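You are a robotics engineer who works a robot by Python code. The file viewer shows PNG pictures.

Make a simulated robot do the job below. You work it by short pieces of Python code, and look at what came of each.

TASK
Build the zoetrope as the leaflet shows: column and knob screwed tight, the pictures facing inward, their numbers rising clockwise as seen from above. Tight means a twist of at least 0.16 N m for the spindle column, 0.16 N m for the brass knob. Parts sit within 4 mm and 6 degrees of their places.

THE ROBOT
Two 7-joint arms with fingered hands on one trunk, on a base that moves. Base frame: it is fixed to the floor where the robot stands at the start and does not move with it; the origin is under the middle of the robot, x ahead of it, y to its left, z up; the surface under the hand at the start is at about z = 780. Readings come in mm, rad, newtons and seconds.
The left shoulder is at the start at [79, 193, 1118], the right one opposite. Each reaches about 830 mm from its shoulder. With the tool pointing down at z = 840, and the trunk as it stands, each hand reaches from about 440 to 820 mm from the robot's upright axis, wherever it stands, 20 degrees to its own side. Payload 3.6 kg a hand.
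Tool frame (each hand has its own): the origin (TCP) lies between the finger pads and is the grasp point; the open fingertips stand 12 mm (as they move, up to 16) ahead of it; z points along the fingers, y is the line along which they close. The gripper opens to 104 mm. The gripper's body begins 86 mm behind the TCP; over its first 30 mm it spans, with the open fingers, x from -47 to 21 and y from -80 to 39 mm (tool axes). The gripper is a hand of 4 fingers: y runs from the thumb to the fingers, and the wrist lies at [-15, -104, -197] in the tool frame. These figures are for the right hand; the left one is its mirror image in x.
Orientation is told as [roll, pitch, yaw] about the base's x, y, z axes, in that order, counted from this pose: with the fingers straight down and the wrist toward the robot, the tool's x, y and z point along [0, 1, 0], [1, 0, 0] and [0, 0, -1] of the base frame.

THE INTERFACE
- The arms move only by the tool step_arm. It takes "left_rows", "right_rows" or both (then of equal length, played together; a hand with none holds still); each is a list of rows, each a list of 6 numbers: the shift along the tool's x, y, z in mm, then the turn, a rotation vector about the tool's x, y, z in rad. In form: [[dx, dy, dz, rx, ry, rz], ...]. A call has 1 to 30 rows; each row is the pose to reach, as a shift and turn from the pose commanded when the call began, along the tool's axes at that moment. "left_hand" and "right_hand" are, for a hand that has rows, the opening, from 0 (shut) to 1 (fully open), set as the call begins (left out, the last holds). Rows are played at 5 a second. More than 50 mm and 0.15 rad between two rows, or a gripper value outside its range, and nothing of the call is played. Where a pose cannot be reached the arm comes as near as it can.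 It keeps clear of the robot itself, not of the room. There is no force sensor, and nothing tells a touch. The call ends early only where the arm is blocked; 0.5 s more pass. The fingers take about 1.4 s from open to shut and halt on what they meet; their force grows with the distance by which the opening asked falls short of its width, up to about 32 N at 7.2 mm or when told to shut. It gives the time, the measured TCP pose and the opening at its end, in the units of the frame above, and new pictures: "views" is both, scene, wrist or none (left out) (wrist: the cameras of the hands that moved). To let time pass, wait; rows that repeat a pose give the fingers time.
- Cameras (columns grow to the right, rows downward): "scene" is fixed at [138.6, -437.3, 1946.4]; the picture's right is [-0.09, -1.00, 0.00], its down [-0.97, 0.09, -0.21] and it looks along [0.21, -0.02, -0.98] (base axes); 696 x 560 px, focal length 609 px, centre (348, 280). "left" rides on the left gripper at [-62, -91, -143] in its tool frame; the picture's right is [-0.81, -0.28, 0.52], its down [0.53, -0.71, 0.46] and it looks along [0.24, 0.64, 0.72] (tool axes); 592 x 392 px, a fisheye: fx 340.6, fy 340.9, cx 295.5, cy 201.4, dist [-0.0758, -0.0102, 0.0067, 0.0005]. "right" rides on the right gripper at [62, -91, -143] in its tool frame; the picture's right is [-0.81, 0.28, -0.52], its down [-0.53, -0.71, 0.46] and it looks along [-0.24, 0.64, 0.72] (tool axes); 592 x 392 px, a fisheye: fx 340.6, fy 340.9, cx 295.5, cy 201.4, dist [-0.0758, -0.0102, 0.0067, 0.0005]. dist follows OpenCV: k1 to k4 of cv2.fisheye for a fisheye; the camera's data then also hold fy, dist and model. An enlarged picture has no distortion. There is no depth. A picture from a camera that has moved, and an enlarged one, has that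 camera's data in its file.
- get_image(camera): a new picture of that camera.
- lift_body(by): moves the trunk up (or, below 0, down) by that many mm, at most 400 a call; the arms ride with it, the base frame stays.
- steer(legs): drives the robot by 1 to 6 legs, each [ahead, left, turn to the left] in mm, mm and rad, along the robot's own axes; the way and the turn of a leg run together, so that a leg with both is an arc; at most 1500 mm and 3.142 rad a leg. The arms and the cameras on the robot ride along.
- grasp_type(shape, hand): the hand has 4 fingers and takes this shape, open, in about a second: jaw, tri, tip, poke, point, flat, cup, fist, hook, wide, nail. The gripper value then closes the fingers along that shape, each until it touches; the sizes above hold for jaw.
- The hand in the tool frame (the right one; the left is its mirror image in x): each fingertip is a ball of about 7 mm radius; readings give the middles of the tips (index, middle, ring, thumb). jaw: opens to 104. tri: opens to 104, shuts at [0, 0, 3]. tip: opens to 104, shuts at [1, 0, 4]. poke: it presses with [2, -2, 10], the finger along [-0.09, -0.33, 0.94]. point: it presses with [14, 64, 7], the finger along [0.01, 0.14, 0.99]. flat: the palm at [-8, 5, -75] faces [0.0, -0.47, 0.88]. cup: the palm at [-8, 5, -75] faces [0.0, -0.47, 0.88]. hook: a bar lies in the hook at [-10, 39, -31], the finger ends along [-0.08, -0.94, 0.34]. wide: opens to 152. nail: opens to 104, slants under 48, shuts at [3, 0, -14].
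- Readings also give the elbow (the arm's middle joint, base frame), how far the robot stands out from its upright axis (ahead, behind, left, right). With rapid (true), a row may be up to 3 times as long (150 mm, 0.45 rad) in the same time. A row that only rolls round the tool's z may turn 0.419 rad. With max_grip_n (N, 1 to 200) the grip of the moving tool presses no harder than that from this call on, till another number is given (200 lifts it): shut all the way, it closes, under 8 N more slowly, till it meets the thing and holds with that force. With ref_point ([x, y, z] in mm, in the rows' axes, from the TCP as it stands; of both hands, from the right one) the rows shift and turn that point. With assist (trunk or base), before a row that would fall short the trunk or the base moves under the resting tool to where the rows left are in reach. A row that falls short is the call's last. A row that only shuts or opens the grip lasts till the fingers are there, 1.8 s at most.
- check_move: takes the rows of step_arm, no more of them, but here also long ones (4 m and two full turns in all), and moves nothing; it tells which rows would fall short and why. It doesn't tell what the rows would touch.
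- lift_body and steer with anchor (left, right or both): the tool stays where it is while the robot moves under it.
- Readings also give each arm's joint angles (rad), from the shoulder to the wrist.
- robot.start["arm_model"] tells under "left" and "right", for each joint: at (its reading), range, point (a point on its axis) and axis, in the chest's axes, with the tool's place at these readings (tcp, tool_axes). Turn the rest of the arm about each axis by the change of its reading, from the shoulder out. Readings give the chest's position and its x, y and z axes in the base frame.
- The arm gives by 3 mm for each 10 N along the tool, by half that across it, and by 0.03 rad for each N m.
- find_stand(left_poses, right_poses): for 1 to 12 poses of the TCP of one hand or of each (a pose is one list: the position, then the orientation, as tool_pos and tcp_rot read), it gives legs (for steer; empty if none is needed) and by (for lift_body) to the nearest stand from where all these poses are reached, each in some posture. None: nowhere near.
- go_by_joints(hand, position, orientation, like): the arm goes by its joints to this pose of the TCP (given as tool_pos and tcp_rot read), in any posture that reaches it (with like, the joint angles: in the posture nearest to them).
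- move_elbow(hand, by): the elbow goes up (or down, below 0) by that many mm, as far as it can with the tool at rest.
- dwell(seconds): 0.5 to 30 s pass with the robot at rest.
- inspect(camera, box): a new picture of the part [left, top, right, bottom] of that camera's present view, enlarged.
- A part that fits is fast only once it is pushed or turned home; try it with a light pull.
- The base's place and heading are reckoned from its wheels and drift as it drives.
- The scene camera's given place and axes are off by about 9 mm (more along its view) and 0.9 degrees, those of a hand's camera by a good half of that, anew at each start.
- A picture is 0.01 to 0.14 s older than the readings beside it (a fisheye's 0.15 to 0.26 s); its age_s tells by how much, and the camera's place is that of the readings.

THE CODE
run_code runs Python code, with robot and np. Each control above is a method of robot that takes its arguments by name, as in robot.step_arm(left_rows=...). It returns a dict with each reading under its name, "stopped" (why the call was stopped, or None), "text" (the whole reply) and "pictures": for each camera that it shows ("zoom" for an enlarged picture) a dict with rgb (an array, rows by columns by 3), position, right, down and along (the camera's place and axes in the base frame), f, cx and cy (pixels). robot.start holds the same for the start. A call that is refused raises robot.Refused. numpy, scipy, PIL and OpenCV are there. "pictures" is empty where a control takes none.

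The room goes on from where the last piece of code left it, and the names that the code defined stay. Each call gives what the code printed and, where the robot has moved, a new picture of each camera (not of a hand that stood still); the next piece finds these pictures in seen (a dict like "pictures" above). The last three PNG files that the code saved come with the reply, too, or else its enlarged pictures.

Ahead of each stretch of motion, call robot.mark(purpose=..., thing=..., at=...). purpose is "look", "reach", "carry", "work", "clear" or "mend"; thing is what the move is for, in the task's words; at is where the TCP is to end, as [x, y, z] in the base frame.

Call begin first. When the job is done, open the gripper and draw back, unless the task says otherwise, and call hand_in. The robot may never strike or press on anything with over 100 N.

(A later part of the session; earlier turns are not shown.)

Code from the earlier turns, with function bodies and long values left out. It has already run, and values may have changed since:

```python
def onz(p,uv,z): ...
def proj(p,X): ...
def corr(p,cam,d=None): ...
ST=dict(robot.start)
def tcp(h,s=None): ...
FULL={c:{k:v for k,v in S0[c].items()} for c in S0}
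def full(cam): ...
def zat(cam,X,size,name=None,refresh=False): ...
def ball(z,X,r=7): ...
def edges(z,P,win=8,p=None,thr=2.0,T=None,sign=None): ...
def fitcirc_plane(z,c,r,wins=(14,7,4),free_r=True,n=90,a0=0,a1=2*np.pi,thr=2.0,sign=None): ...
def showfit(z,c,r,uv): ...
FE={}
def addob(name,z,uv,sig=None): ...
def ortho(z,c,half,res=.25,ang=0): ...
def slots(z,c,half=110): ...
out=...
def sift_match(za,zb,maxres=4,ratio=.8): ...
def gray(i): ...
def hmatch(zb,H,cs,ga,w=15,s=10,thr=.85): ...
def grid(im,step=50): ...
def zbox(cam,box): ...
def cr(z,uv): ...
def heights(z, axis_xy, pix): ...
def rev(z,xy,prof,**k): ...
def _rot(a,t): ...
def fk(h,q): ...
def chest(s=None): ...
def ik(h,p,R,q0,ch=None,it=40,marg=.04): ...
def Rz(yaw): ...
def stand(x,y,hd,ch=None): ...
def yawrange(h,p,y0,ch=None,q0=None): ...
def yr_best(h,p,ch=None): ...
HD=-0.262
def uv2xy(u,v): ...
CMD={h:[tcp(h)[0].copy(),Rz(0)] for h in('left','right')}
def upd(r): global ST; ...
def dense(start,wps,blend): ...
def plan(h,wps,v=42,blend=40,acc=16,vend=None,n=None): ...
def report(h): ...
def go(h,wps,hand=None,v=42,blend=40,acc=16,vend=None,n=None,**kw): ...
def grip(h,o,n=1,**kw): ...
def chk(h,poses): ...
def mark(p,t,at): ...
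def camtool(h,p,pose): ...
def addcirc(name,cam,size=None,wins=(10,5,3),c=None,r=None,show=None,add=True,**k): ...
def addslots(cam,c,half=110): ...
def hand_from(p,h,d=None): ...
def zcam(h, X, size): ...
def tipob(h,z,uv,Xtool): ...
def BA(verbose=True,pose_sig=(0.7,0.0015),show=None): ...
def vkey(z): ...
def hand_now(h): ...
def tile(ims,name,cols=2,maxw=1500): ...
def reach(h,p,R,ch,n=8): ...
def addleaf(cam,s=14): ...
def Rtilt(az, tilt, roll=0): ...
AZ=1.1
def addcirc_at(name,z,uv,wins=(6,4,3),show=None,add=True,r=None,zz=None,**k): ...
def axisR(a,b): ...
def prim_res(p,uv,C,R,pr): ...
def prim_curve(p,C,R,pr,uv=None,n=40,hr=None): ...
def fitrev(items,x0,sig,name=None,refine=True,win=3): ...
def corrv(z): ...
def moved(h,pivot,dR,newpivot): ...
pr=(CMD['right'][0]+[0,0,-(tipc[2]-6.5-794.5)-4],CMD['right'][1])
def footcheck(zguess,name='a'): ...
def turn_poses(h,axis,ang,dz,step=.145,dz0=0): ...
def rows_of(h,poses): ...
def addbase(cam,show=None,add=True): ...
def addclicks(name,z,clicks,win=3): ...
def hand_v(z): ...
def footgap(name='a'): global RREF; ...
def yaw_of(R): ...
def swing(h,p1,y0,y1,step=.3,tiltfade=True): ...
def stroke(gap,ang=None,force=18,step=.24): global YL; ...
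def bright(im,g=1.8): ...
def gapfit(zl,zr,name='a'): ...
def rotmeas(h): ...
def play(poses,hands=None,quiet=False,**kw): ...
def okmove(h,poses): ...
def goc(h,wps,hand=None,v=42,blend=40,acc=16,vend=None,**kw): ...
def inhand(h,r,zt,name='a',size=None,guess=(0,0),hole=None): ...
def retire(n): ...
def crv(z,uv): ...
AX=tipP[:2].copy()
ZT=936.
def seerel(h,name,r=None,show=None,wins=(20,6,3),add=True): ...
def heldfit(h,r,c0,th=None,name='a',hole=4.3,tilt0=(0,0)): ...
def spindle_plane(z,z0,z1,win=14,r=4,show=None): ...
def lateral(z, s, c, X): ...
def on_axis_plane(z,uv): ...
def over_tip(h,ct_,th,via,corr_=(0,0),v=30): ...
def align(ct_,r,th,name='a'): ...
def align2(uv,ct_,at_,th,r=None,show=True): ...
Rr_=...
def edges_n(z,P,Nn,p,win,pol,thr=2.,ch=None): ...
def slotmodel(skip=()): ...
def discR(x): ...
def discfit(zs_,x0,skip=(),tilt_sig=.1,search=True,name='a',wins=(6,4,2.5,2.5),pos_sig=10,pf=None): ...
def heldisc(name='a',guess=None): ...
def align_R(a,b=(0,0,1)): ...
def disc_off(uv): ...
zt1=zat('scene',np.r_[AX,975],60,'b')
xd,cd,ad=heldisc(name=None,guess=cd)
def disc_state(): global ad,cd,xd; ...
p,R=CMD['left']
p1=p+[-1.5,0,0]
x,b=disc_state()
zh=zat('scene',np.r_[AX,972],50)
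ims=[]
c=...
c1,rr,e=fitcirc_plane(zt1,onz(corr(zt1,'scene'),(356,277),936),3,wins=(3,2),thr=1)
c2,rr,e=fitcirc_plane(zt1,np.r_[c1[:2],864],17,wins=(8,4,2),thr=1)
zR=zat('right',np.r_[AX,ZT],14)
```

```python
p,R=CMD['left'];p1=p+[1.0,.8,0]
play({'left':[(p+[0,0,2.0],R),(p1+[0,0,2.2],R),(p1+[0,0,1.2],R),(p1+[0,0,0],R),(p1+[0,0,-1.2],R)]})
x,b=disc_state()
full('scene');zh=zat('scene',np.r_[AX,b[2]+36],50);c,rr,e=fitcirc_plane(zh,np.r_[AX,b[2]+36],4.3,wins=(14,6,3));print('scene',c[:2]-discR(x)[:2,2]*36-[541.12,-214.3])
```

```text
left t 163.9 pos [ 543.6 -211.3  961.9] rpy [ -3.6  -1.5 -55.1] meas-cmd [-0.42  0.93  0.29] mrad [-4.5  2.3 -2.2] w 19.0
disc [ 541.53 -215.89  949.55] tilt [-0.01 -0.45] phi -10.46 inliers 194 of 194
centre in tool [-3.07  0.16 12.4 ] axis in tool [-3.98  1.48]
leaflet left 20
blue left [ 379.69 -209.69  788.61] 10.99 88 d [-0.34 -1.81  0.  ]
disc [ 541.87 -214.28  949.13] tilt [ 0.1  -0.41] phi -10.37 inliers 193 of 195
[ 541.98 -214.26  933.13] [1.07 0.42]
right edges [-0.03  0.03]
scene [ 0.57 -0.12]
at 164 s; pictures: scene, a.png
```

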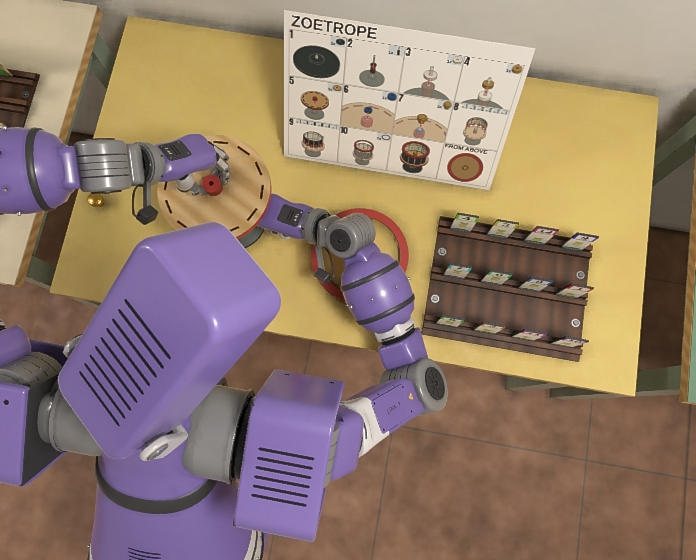

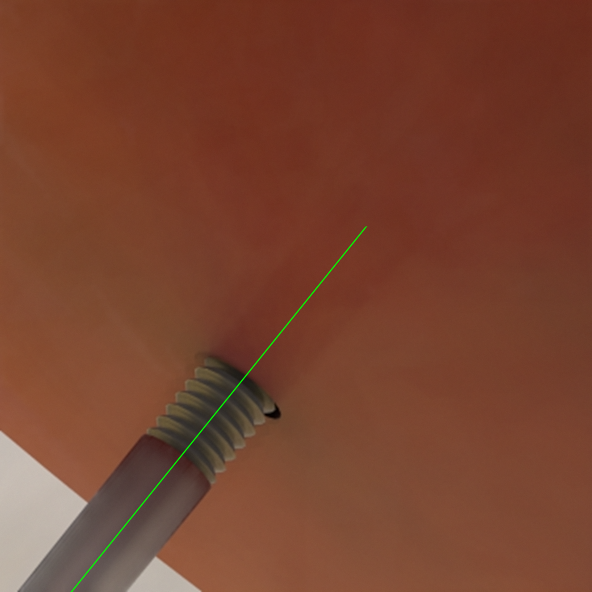

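```python
AX=np.array([541.8,-214.1])
mark('carry','disc',np.r_[AX,910])
p,R=CMD['left'];p1=p+[-.3,.1,0]
play({'left':[(p1+[0,0,-k],R) for k in(2,5,8,11)]})
assert tcp('left')[0][2]-CMD['left'][0][2]<3
mark('clear','base',CMD['right'][0]+[-38,-75,20])
pr,Rr_=CMD['right'];out=-np.array([np.cos(AZ),np.sin(AZ),0])
goc('right',[(pr+[0,0,13],Rr_),(pr+out*85+[0,0,22],Rr_)],v=24,acc=8,blend=6)
mark('carry','disc',np.r_[AX,910])
p,R=CMD['left'];play({'left':plan('left',[(p+[0,0,-39.5],R)],v=8,acc=4,vend=2)});print(ST['left_fingertips'])
xd,cd,ad=heldisc(name=None,guess=cd);full('right');zat('right',np.r_[AX,870],120,'a')
```

```text
left t 165.0 pos [ 543.9 -210.2  954.2] rpy [ -3.5  -1.8 -55. ] meas-cmd [0.18 1.93 3.59] mrad [-7.2 -0.8 -1.2] w 19.5
Traceback (most recent call last):
  File "code90", line 6, in <module>
    assert tcp('left')[0][2]-CMD['left'][0][2]<3
           ^^^^^^^^^^^^^^^^^^^^^^^^^^^^^^^^^^^^^
AssertionError
at 165 s; pictures: scene, left
```

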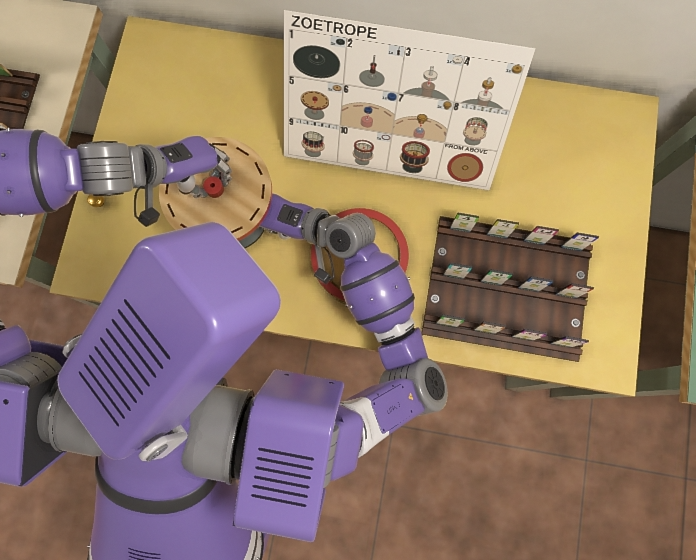

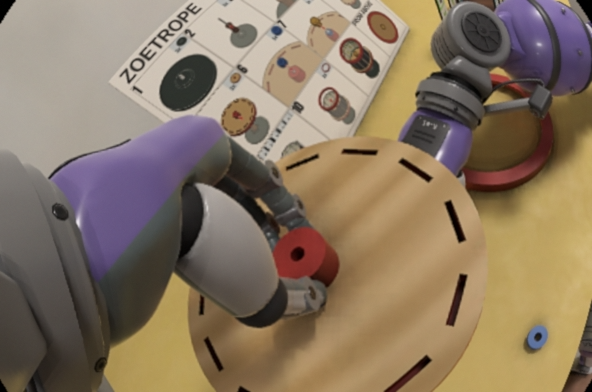

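```python
x,b=disc_state();print(ST['left_fingertips'])
tile([bright(zat('right',np.r_[AX,925],30)['rgb'],1.5),zat('right',np.r_[AX,920],200)['rgb']],'a')
```

```text
disc [ 541.48 -214.86  941.79] tilt [ 0.65 -0.72] phi -7.43 inliers 193 of 197
centre in tool [-3.69  0.02 12.11] axis in tool [-4.48  1.89]
leaflet left 20
blue left [ 379.94 -208.35  788.66] 11.02 88 d [-0.03 -0.39  0.  ]
disc [ 541.51 -214.82  941.29] tilt [ 0.59 -0.73] phi -7.51 inliers 193 of 198
[ 541.72 -214.66  925.3 ] [-0.08 -0.56]
right edges [-0.  0.]
[[-9.0, 17.8, 3.9], [9.1, 13.3, 2.2], [24.2, -3.8, -65.7], [-2.3, -18.3, 2.8]]
at 165 s; pictures: a.png
```

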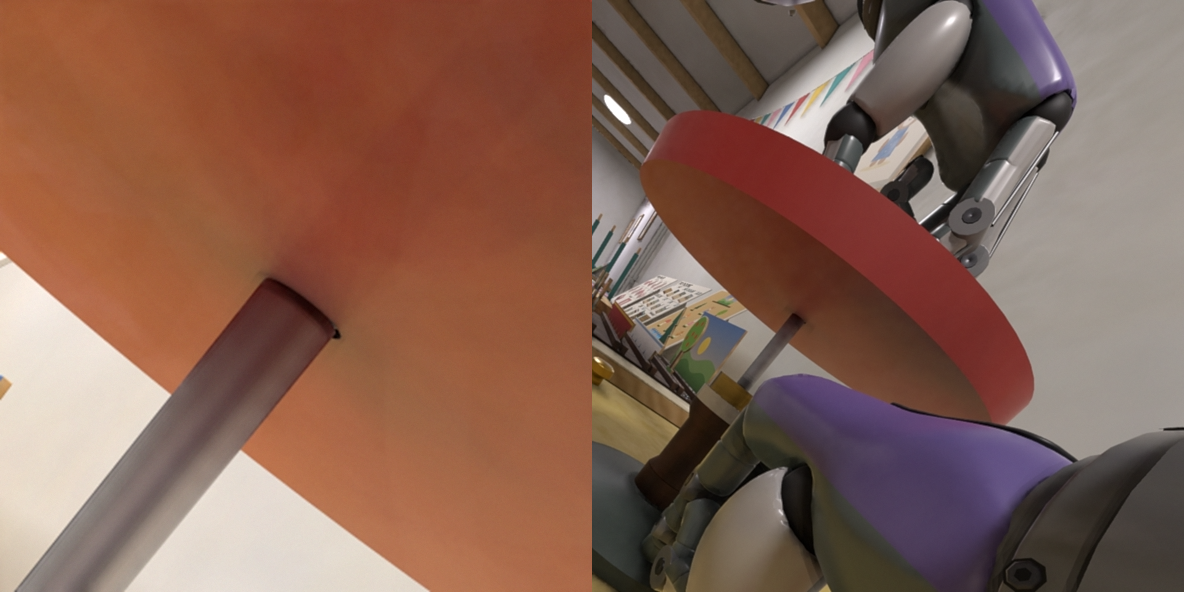

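```python
p,R=CMD['left'];tl=moved('left',b,axisR(-x[3]*.5,-x[4]*.5),b+[-.35,.55,0]);p1,R1=tl
play({'left':[(p+[0,0,3],R),(p1+[0,0,4.2],R1),(p1+[0,0,3],R1),(p1+[0,0,1],R1),(p1+[0,0,-1],R1)]})
x,b=disc_state();print(ST['left_fingertips'])
tile([bright(zat('right',np.r_[AX,925],30)['rgb'],1.5)],'a')
```

```text
left t 166.2 pos [ 545.8 -211.9  953.5] rpy [ -3.6  -1.4 -54.9] meas-cmd [ 2.25 -0.47  3.92] mrad [ 1.7 -2.1  0.8] w 19.6
disc [ 541.43 -214.3   941.06] tilt [ 0.25 -0.12] phi -11.76 inliers 188 of 191
centre in tool [-4.85 -0.14 12.35] axis in tool [-3.95  1.66]
leaflet left 20
blue left [ 380.83 -208.32  788.69] 10.98 88 d [ 0.87 -0.34  0.  ]
disc [ 540.88 -214.19  941.18] tilt [ 0.24 -0.09] phi -11.78 inliers 188 of 193
[ 540.9  -214.12  925.18] [-0.9  -0.02]
right edges [-0.  0.]
[[-9.8, 17.9, 4.3], [7.3, 13.5, 2.1], [24.2, -3.8, -65.7], [-1.2, -19.0, 3.5]]
at 166 s; pictures: scene, a.png
```

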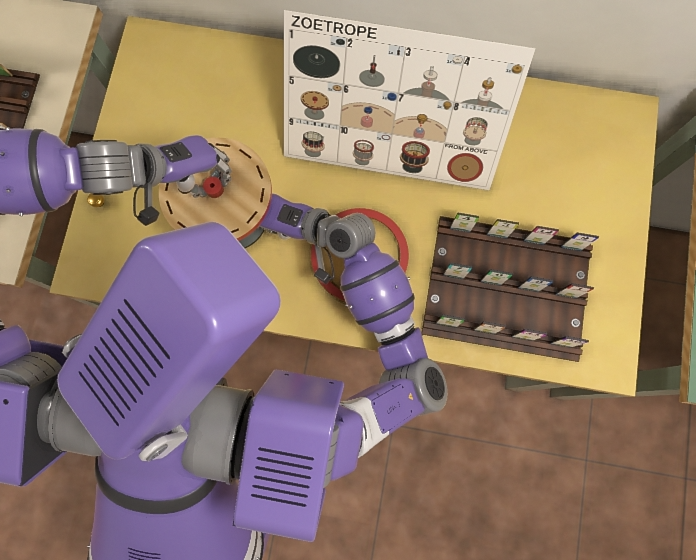

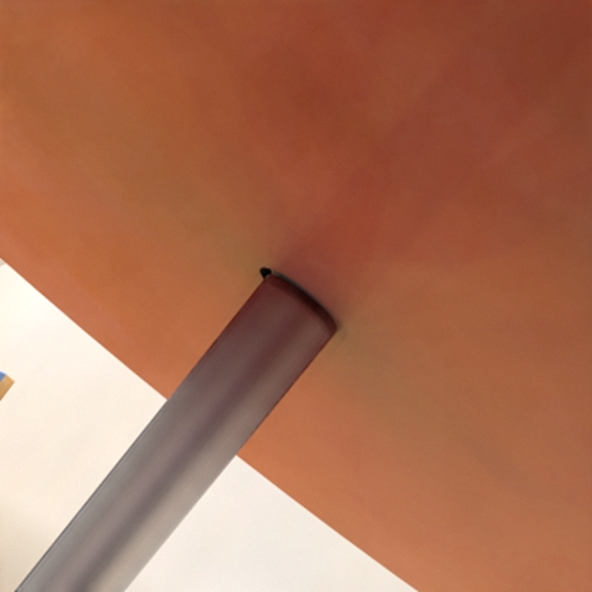

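```python
pr,Rr_=CMD['right'];out=-np.array([np.cos(AZ),np.sin(AZ),0])
p,R=CMD['left'];p1=p+[0,0,2.4];sR=np.array([-.73,.68,0])
pl=[(p+[0,0,2.4],R)]+[(p1-sR*k+[0,0,-.15*i],R) for i,k in enumerate((.25,.5,.75,1.0))]
play({'left':pl})
x,b=disc_state();print(ST['left_fingertips'])
tile([bright(zat('right',np.r_[AX,925],30)['rgb'],1.5)],'a')
```

```text
left t 167.3 pos [ 545.9 -211.6  953.5] rpy [ -3.7  -1.4 -55.1] meas-cmd [1.62 0.51 1.97] mrad [ 1.9 -0.7 -2.2] w 19.6
disc [ 541.66 -213.41  941.47] tilt [0.05 0.02] phi -12.04 inliers 188 of 191
centre in tool [-4.88 -0.19 12.27] axis in tool [-3.81  1.47]
leaflet left 20
blue left [ 380.75 -207.39  788.7 ] 10.99 88 d [0.76 0.62 0.  ]
disc [ 541.14 -214.05  941.47] tilt [-0.    0.05] phi -12.02 inliers 188 of 192
[ 541.13 -214.05  925.47] [-0.67  0.05]
right edges [-0.  0.]
[[-9.8, 17.9, 4.3], [7.3, 13.5, 2.1], [24.2, -3.8, -65.7], [-1.2, -19.0, 3.5]]
at 167 s; pictures: scene, a.png
```

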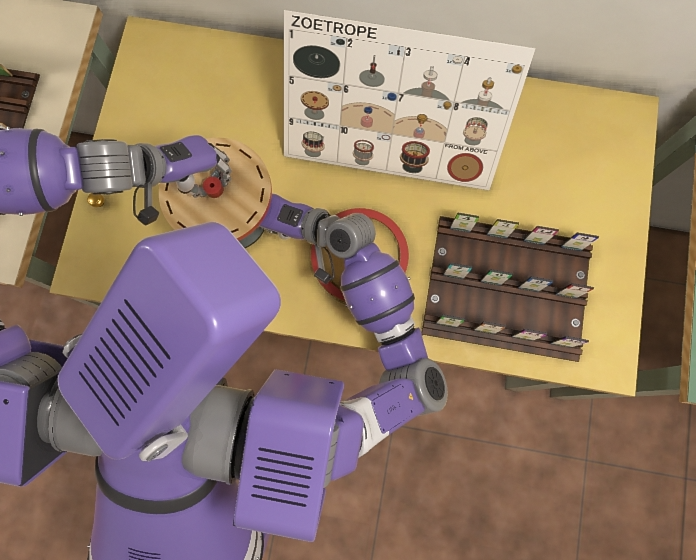

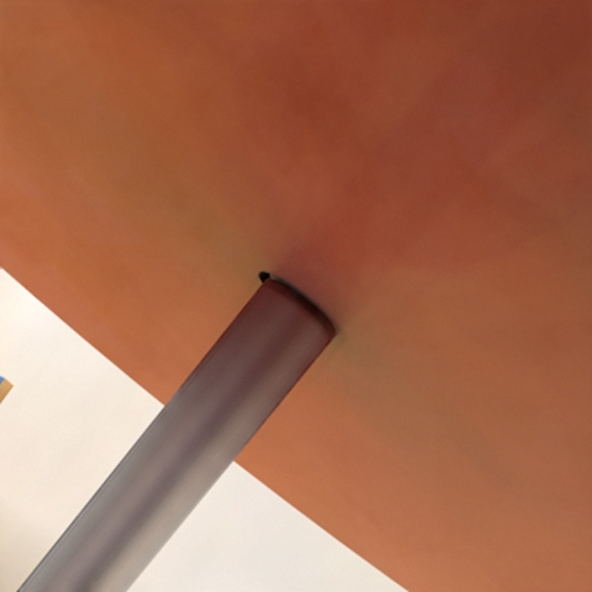

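```python
p,R=CMD['left'];a=np.r_[AX,0];pl=[]
for i,an in enumerate((3,7,11,14,16)):
    Z=_rot((0,0,1),np.radians(an));pl.append((Z@(p-a)+a+np.array([.9,-.15,-.8])*(i+1)/5,Z@R))
play({'left':pl})
x,b=disc_state();print(ST['left_fingertips'])
tile([bright(zat('right',np.r_[AX,925],30)['rgb'],1.5)],'a')
```

```text
left t 168.7 pos [ 545.4 -211.7  953.5] rpy [ -3.8  -1.6 -38.9] meas-cmd [ 0.87 -0.04  2.77] mrad [-2.8 -1.4  0.4] w 19.5
disc [ 541.65 -213.93  941.17] tilt [0.08 0.5 ] phi 1.35 inliers 188 of 194
centre in tool [-4.48 -0.5  12.09] axis in tool [-3.63  2.05]
leaflet left 20
blue left [ 379.66 -209.85  788.67] 10.99 88 d [-0.36 -1.86  0.  ]
disc [ 541.69 -214.76  941.22] tilt [0.11 0.43] phi 0.51 inliers 188 of 195
[ 541.57 -214.73  925.22] [-0.23 -0.63]
right edges [-0.  0.]
[[-9.8, 17.9, 4.3], [8.0, 14.2, 3.0], [24.2, -3.8, -65.7], [0.6, -18.0, 2.8]]
at 169 s; pictures: scene, left, a.png
```

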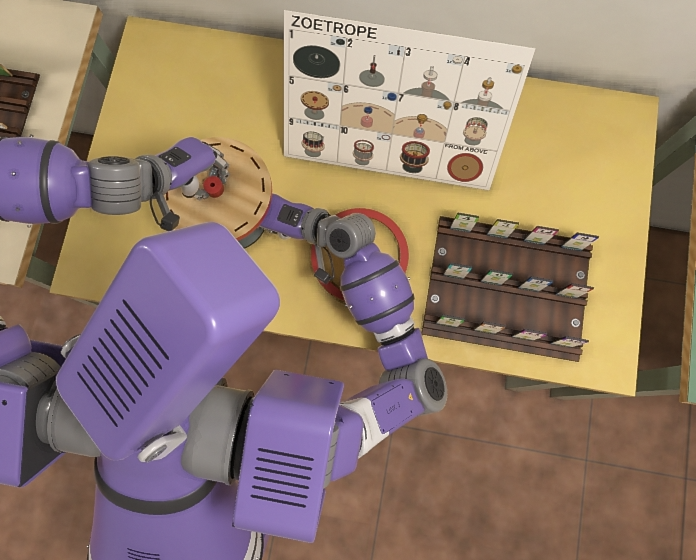

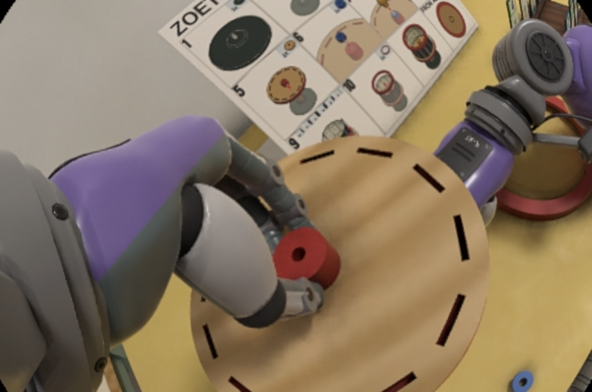

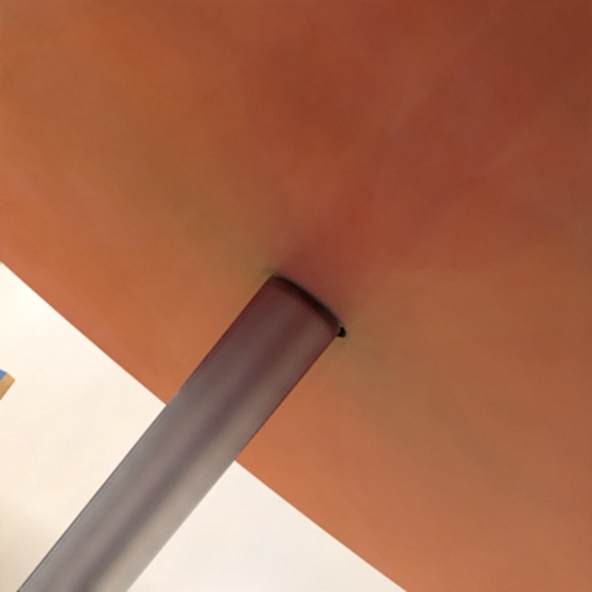

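```python
p,R=CMD['left'];a=np.r_[AX,0];pl=[]
for i,an in enumerate((-3,-7,-11,-14,-16)):
    Z=_rot((0,0,1),np.radians(an));pl.append((Z@(p-a)+a+np.array([.35,1.3,0])*(i+1)/5,Z@R))
play({'left':pl})
x,b=disc_state();print(ST['left_fingertips'])
tile([bright(zat('right',np.r_[AX,925],30)['rgb'],1.5)],'a')
```

```text
left t 170.1 pos [ 546.6 -211.3  951.5] rpy [ -4.1  -1.5 -54.8] meas-cmd [ 1.15 -0.1   0.77] mrad [-3.7  3.9  1.6] w 19.3
disc [ 541.51 -212.83  938.66] tilt [-0.77  1.1 ] phi -13.98 inliers 187 of 189
centre in tool [-4.78 -0.28 12.41] axis in tool [-2.64  1.59]
leaflet left 20
blue left [ 379.92 -206.17  788.7 ] 10.98 88 d [-0.09  1.85  0.  ]
disc [ 541.89 -214.01  938.44] tilt [-1.    1.18] phi -13.93 inliers 187 of 192
[ 541.56 -214.29  922.45] [-0.24 -0.19]
right edges [0. 0.]
[[-9.1, 17.9, 4.4], [8.0, 14.2, 3.0], [24.2, -3.8, -65.7], [-1.1, -19.4, 2.3]]
at 170 s; pictures: scene, left, a.png
```

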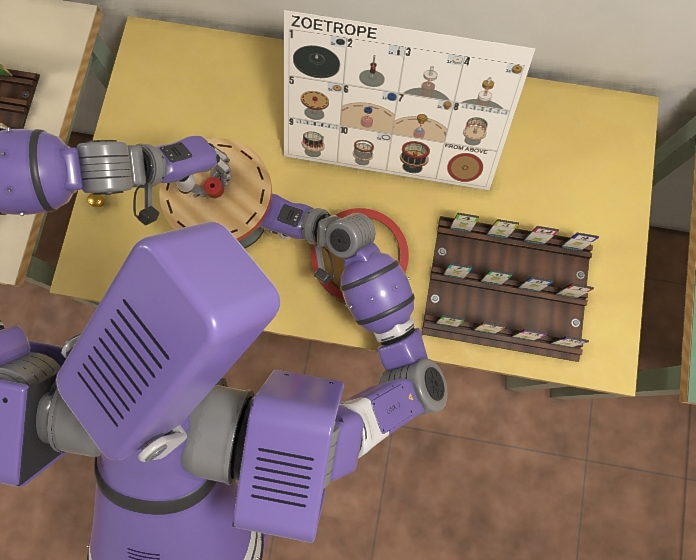

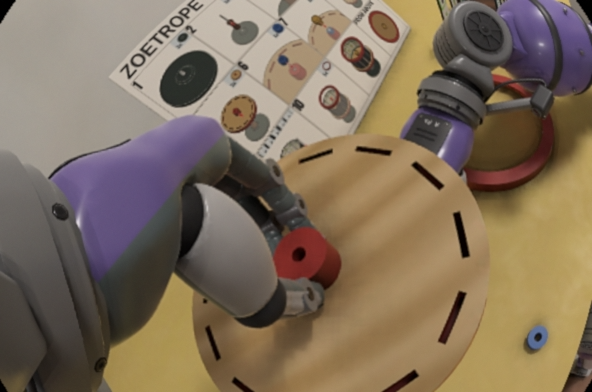

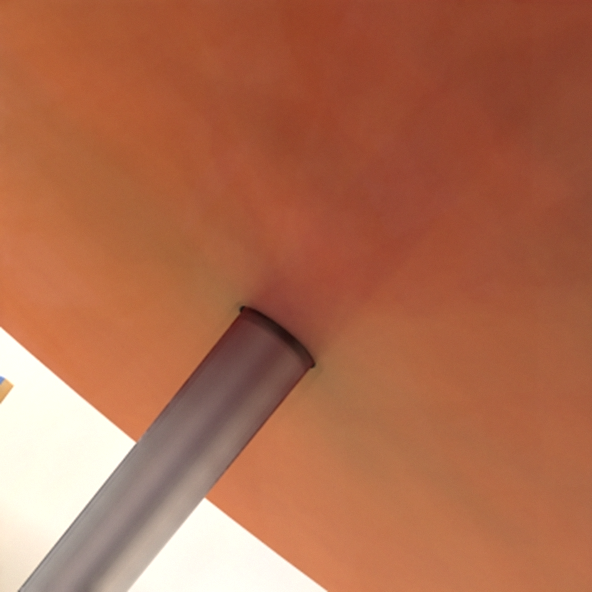

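```python
mark('clear','base',CMD['right'][0]+[-38,-75,20])
pr,Rr_=CMD['right'];out=-np.array([np.cos(AZ),np.sin(AZ),0])
goc('right',[(pr+[0,0,13],Rr_),(pr+out*85+[0,0,22],Rr_)],v=24,acc=8,blend=6)
mark('carry','disc',np.r_[AX,910])
p,R=CMD['left'];play({'left':plan('left',[(p+[-.6,-.6,-8],R),(p+[-.6,-.6,-22],R)],v=6,acc=3,vend=4,blend=3)});print(ST['left_fingertips'])
assert tcp('left')[0][2]-CMD['left'][0][2]<4
p,R=CMD['left'];play({'left':plan('left',[(p+[0,0,-19],R)],v=6,acc=4,vend=2)});print(ST['left_fingertips'])
xd,cd,ad=heldisc(name=None,guess=cd);full('right');zat('right',np.r_[AX,870],120,'a')
```

```text
right t 172.0 pos [ 478.5 -342.6  819.9] rpy [  0.1 -30.1  63.1] meas-cmd [-1.    2.41 -0.05] mrad [1.6 0.1 1.5] w 0.1
left t 173.5 pos [ 547.9 -211.7  929.4] rpy [ -4.1  -1.5 -54.8] meas-cmd [3.05 0.1  0.67] mrad [-3.7  3.9  1.6] w 18.4
[[-8.4, 17.9, 4.7], [9.3, 13.8, 3.2], [24.2, -3.8, -65.7], [-0.1, -19.1, 1.9]]
left t 174.8 pos [ 545.3 -210.7  911.4] rpy [ -4.   -1.5 -54.9] meas-cmd [0.45 1.1  1.67] mrad [-4.   2.5  0.6] w 19.6
[[-8.4, 17.9, 4.7], [10.5, 13.6, 2.5], [24.2, -3.8, -65.7], [-1.4, -18.9, 3.4]]
disc [ 542.   -213.63  897.71] tilt [0.4  0.23] phi -13.2 inliers 187 of 191
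centre in tool [-4.   -0.21 12.68] axis in tool [-4.09  2.06]
at 175 s; pictures: scene, right, left, a.png
```

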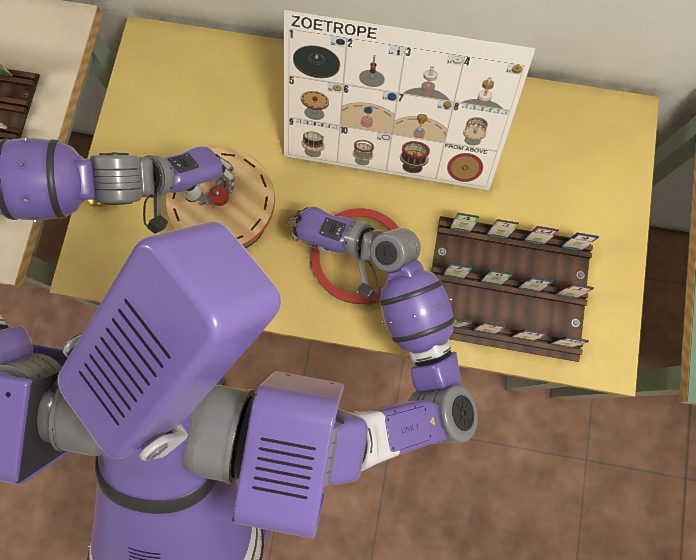

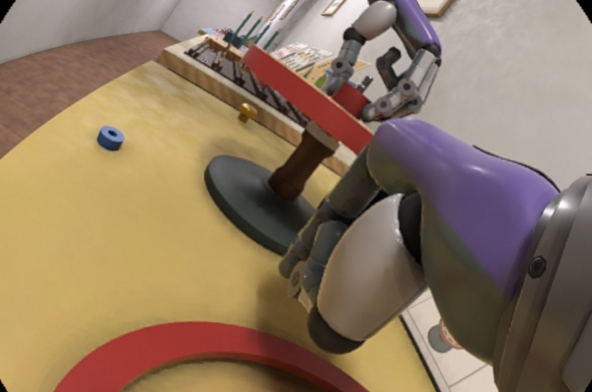

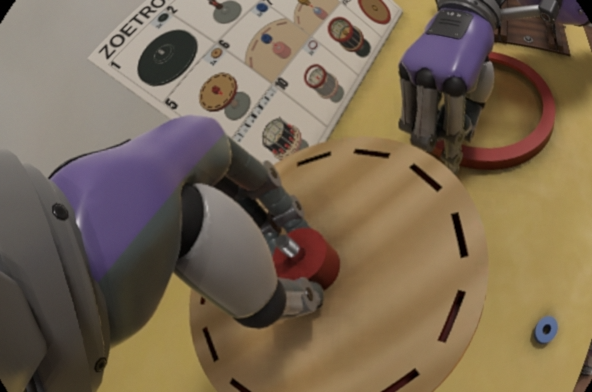

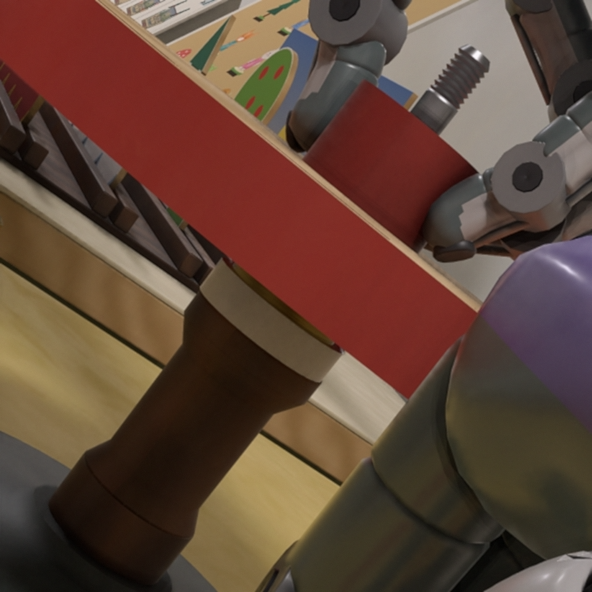

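```python
p,R=CMD['left'];Bl=FE['blue']['x'][:3].copy();print(Bl)
for y in(-60,-80,-100,-120,-140):
    Rr_=Rz(np.radians(y));print(y,okmove('left',plan('left',[(p+[0,0,55],R),(np.r_[Bl[:2],950],Rr_),(np.r_[Bl[:2],773],Rr_),(np.r_[Bl[:2],950],Rr_),(np.r_[AX,950],Rz(np.radians(-60)))],blend=20)))
```

```text
[ 380.02 -207.97  788.66]
left hand would fall short: row 5, 6, 7, 8, 9, 10, 11, 12, 13, 14, 15, 16 (row 5: joint 4 at its end (1 is at the shoulder); short by 8.0 mm and 0.0 rad; another posture of the arm reaches the last pose; with assist the robot looks for a place from which the rows are in reach)
-60 False
left hand would fall short: row 6, 7, 8, 9, 10, 11, 12, 13, 14, 15 (row 6: joint 4 at its end (1 is at the shoulder); short by 27.0 mm and 0.07 rad; another posture of the arm reaches the last pose; with assist the robot looks for a place from which the rows are in reach)
-80 False
-100 True
-120 True
-140 True
at 175 s; pictures: scene
```

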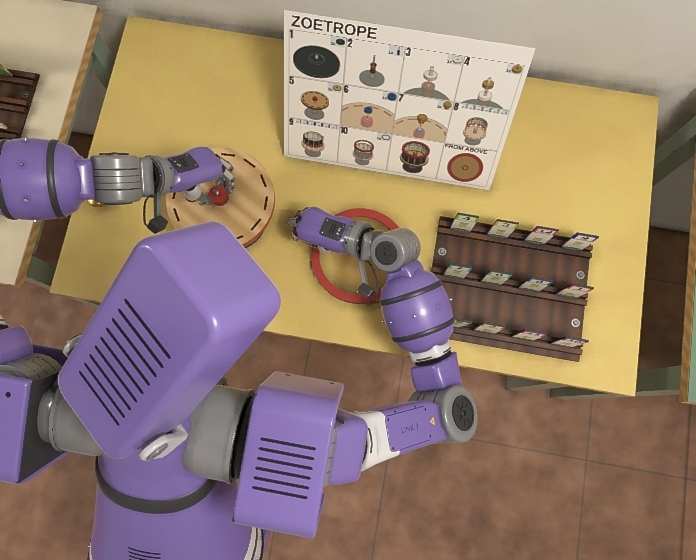

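```python
mark('clear','disc',np.r_[AX,965])
grip('left',.5,quiet=True)
p,R=CMD['left'];RB=Rz(np.radians(-105));tb=np.r_[Bl[:2],786]-RB@[-2.8,0,0]-[.8,.5,0]
mark('reach','blue spacer',np.r_[Bl[:2],774])
goc('left',[(p+[0,0,58],R),(np.r_[tb[:2]+[10,0],960],RB),(np.r_[tb[:2],880],RB)],blend=[16,40],quiet=True)
upd(robot.grasp_type(shape='nail',hand='left'))
goc('left',[(tb,RB)],hand=33/104,v=18,acc=7,vend=2.5);print(ST['left_fingertips'])
ims=[];c=seerel('left','blue',show=ims,add=False,wins=(24,6,3));tile(ims,'a')
```

```text
left t 183.1 pos [ 382.5 -210.   786.8] rpy [  -0.1   -0.1 -104.9] meas-cmd [ 0.58 -0.8   0.8 ] mrad [-1.7  1.5  1.6] w 33.1
[[-0.9, 23.7, -13.9], [9.3, -3.7, -47.2], [24.6, -7.0, -56.2], [-1.8, -24.6, -15.1]]
blue left [ 380.13 -208.89  788.66] 11.01 78 d [ 0.11 -0.92  0.  ]
blue in tool [-2.59  0.01 -2.39] hand-cmd by picture [0.6  0.56 0.27]
at 183 s; pictures: scene, left, a.png
```

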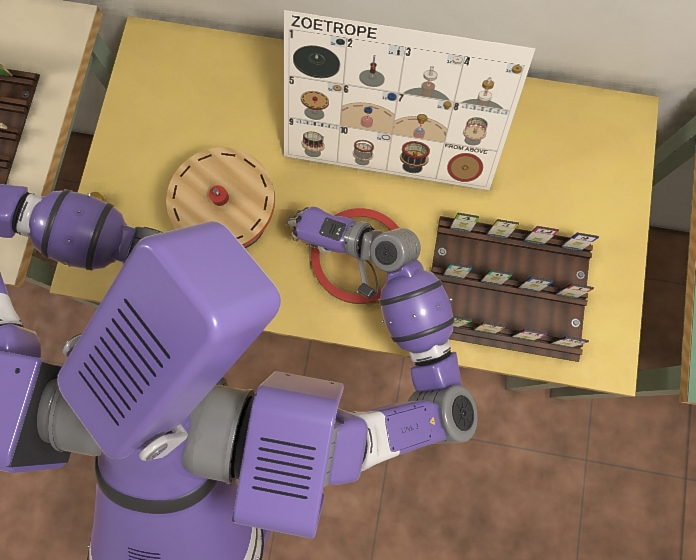

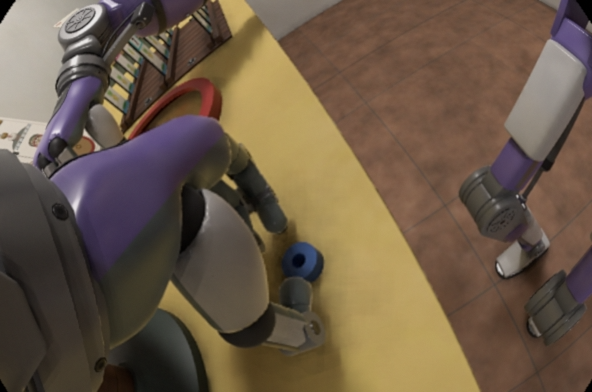

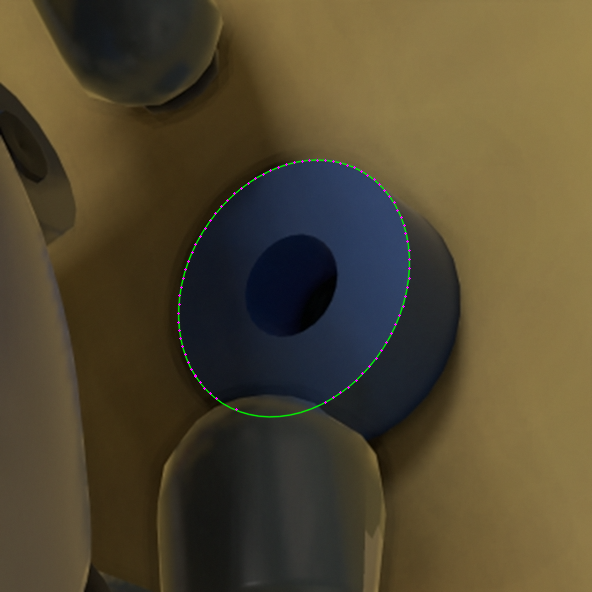

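```python
p,R=CMD['left'];t=p+R@[-.2,0,12.9]
play({'left':[(p+(t-p)*f,R) for f in(.35,.7,.92,1)]})
c=seerel('left','blue',add=False,wins=(14,6,3))
assert abs(c[0]+2.3)<1.5 and abs(c[1])<2.5 and -16.6<c[2]<-14.4,c
play({'left':[tuple(CMD['left'])]*7},{'left':0},max_grip_n=5);print(ST['left_fingertips'])
retire('blue')
p,R=CMD['left'];mark('carry','blue spacer',np.r_[AX,935])
play({'left':[(p+[0,0,d],R) for d in(4,11,19,27,35)]});print(ST['left_fingertips'])
ct_,at_,im=heldfit('left',11,(-2.6,0,-15.5),8,name=None)
full('scene');full('right');ims=[im]
zTS=zat('scene',np.r_[AX,926],50);c,rr,e=fitcirc_plane(zTS,np.r_[AX,918],16,wins=(14,6,3));print('hub by scene',c,rr);ims.append(showfit(zTS,c,rr,e))
zTR=zat('right',np.r_[AX,928],44);ims.append(zTR['rgb']);tile(ims,'a')
```

```text
left t 184.3 pos [ 381.7 -208.8  772.4] rpy [  -0.1   -0.2 -104.9] meas-cmd [-0.03  0.35 -0.7 ] mrad [-2.6  1.7  1.6] w 33.6
blue left [ 380.8  -207.43  788.66] 11.05 88 d [0.78 0.54 0.  ]
blue in tool [ -1.63  -0.22 -15.72] hand-cmd by picture [-0.24  0.48 -0.16]
left t 186.8 pos [ 381.9 -208.7  772.6] rpy [  -0.1   -0.1 -104.9] meas-cmd [ 0.17  0.45 -0.5 ] mrad [-1.7  1.5  1.6] w 15.2
[[-2.8, 15.0, -12.6], [8.8, -2.9, -57.1], [25.1, -5.1, -63.5], [-3.7, -17.1, -14.4]]
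left t 188.3 pos [ 383.8 -209.4  808.8] rpy [  -0.1   -0.1 -104.9] meas-cmd [ 2.07 -0.25  0.7 ] mrad [-1.7  1.5  1.6] w 15.1
[[-2.8, 15.0, -12.6], [8.9, -3.1, -56.7], [25.1, -5.1, -63.5], [-3.7, -17.1, -14.4]]
top in tool [ -2.53  -0.59 -16.4 ] axis in tool (deg) [0.35 2.28]
hub by scene [ 541.46 -214.12  918.  ] 15.985693865301682
at 188 s; pictures: scene, left, a.png
```

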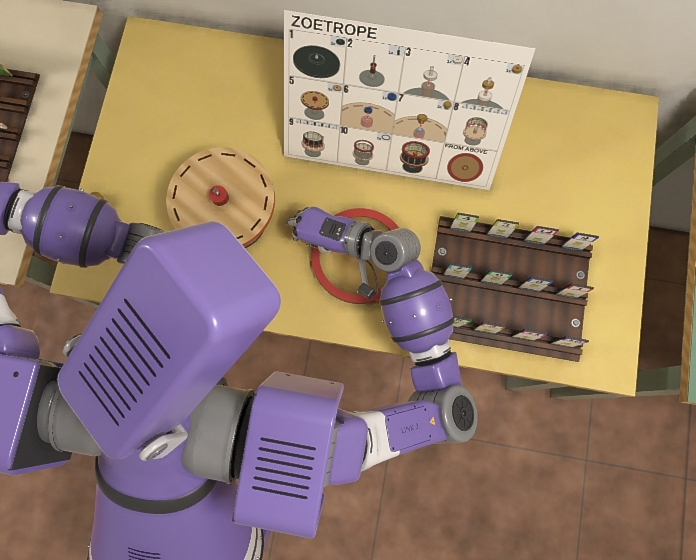

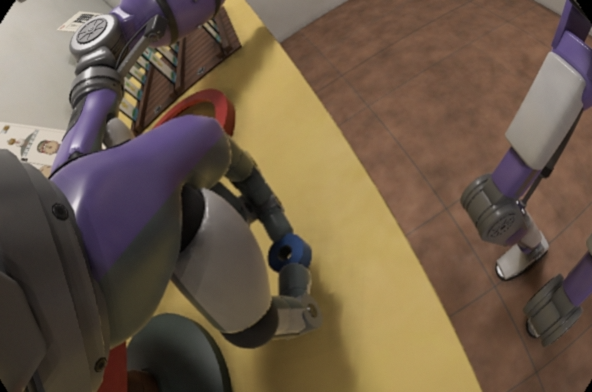

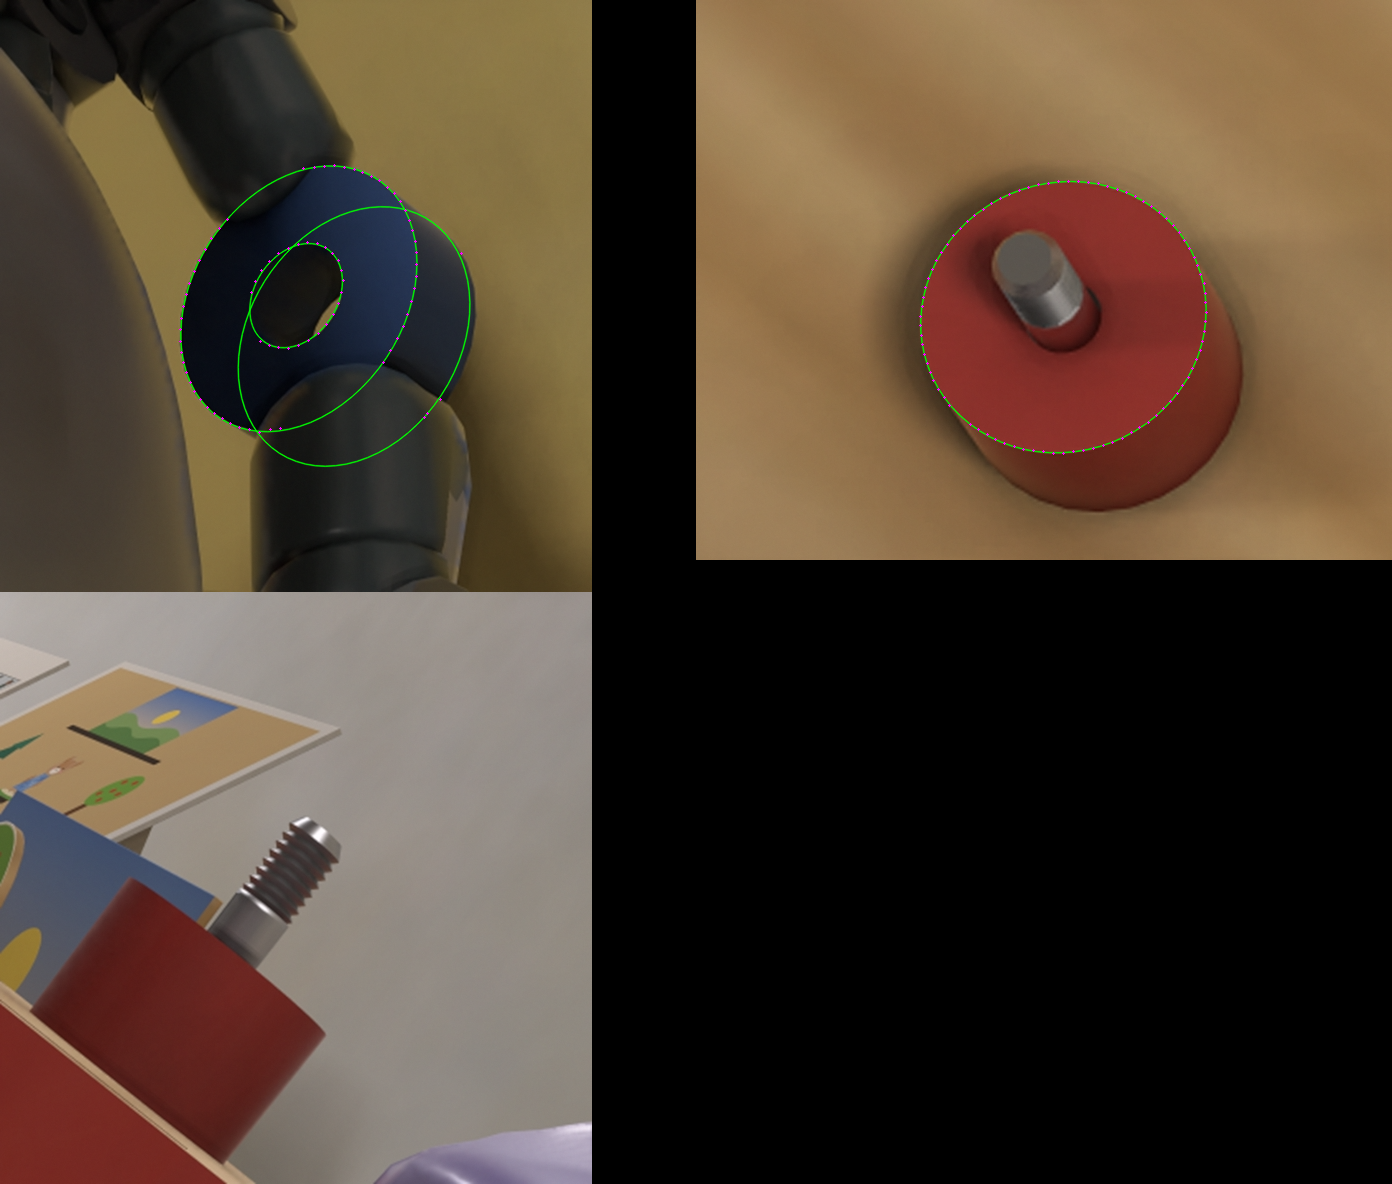

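```python
AX=np.array([541.6,-214.1])
p,R=CMD['left'];R1=Rz(np.radians(-60));t=np.r_[AX+[-.6,-.5],ZT+4]-R1@(ct_+[0,0,8]);mark('carry','blue spacer',t)
goc('left',[(np.r_[p[:2]+[4,0],t[2]+24],R),(t+[0,0,20],R1),(t,R1)],v=28,acc=9,blend=[40,14],vend=2);print(ST['left_fingertips'])
def hubview(zL):
    """spindle axis as the left camera sees it, from the hub's top circle and the slots"""
    z=zat('left',np.r_[AX,898],280);x,_=discfit([z],np.r_[AX,898,0,0,XPHI],tilt_sig=.02,name=None,search=True);return x
XPHI=np.radians(-13)
ct_,at_,im=heldfit('left',11,ct_,8,name=None);full('right');full('scene')
zL=zat('left',np.r_[AX,ZT-5],64);zR=zat('right',np.r_[AX,ZT+3],40);zS_=zat('scene',np.r_[AX,ZT+8],50)
x=hubview(zL);hp,hR=hand_from(FULL['left'],'left');bot=hp+hR@(ct_-at_*8)
c,rr,e=fitcirc_plane(zL,np.r_[x[:2],x[2]+20],16,wins=(8,4,3),free_r=False)
print('bottom',bot,'hub',c,'miss',bot[:2]-c[:2],'height over hub',bot[2]-c[2])
tile([showfit(zL,c,rr,e),bright(zR['rgb'],1.3),zS_['rgb'],im],'a')
```

```text
left t 192.1 pos [ 543.3 -212.9  932.9] rpy [ -0.1   0.1 -60. ] meas-cmd [-0.19  0.95  1.3 ] mrad [-0.1  2.2  0.2] w 0.0
[[-3.3, 2.9, -13.8], [7.3, -3.3, -57.3], [25.1, -5.1, -63.5], [-2.3, -7.1, -15.5]]
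top in tool [ -0.5    0.67 -13.66] axis in tool (deg) [-0.34 -0.43]
disc [ 541.83 -214.28  896.96] tilt [-0.11 -0.09] phi -12.35 inliers 192 of 192
bottom [ 542.93 -214.37  937.9 ] hub [ 541.69 -214.11  916.96] miss [ 1.24 -0.26] height over hub 20.937397202028933
at 192 s; pictures: scene, left, a.png
```

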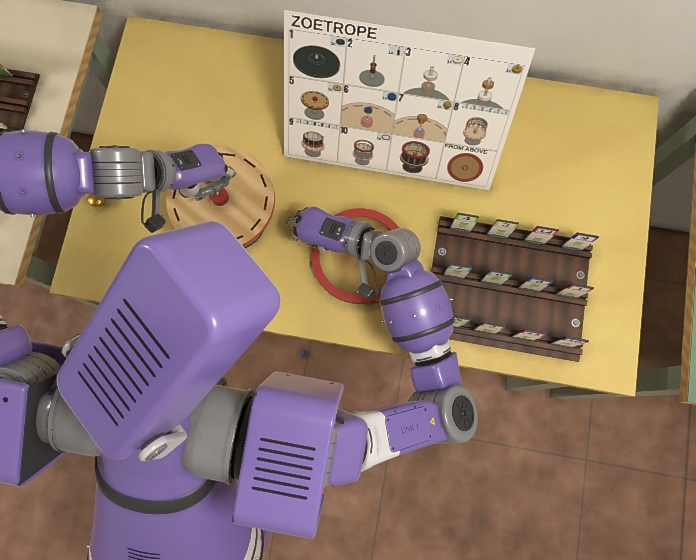

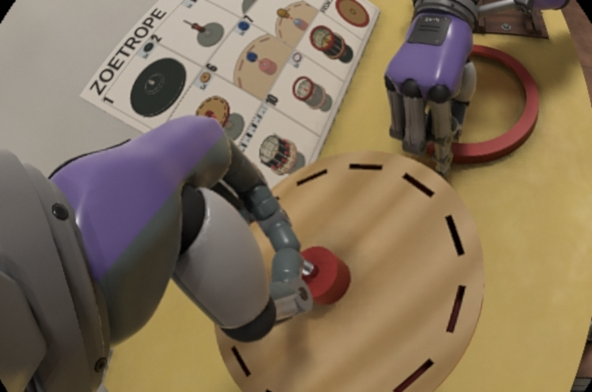

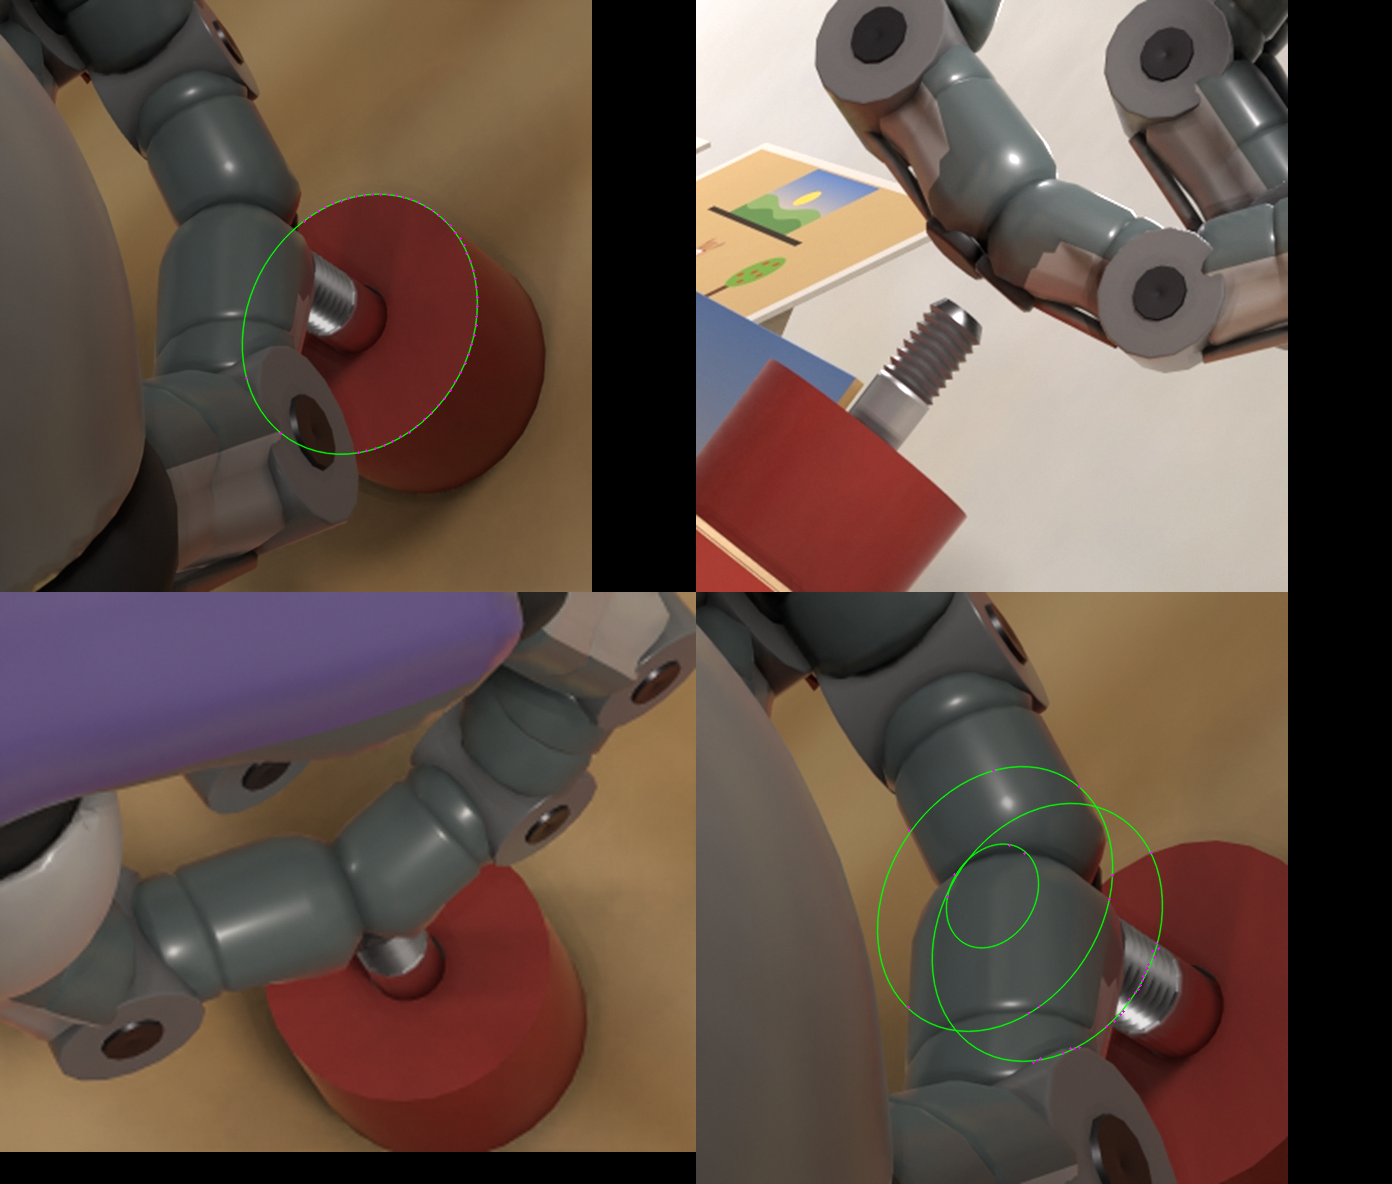

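```python
full('scene');scc=corr(FULL['scene'],'scene');F=onz(scc,(304,353),4);print(F)
z=zat('scene',F,120,'a')
def tu(p): return np.array([p[0]*np.cos(HD)+p[1]*np.sin(HD),-p[0]*np.sin(HD)+p[1]*np.cos(HD)])
print('uv',tu(F),'table edge',[tu(onz(scc,u,780)) for u in((50,292),(636,395))],'robot',tu(ST['robot x, y, heading']))
for h in('left','right'):
    for y in(-90,-45,-15,30,75):
        r=robot.find_stand(**{h+'_poses':[[float(F[0]),float(F[1]),-7,0,0,float(np.radians(y))]]});print(h,y,r['text'].replace('\n',' '))
```

```text
[ 334.56 -277.23    4.  ]
uv [ 394.95 -181.12] table edge [array([365.35, 255.22]), array([ 372.92, -887.51])] robot [ 111.44 -122.93]
left -90 legs: None by: None
left -45 legs: None by: None
left -15 legs: None by: None
left 30 legs: None by: None
left 75 legs: None by: None
right -90 legs: None by: None
right -45 legs: None by: None
right -15 legs: None by: None
right 30 legs: None by: None
right 75 legs: None by: None
at 192 s; pictures: scene, a.png
```

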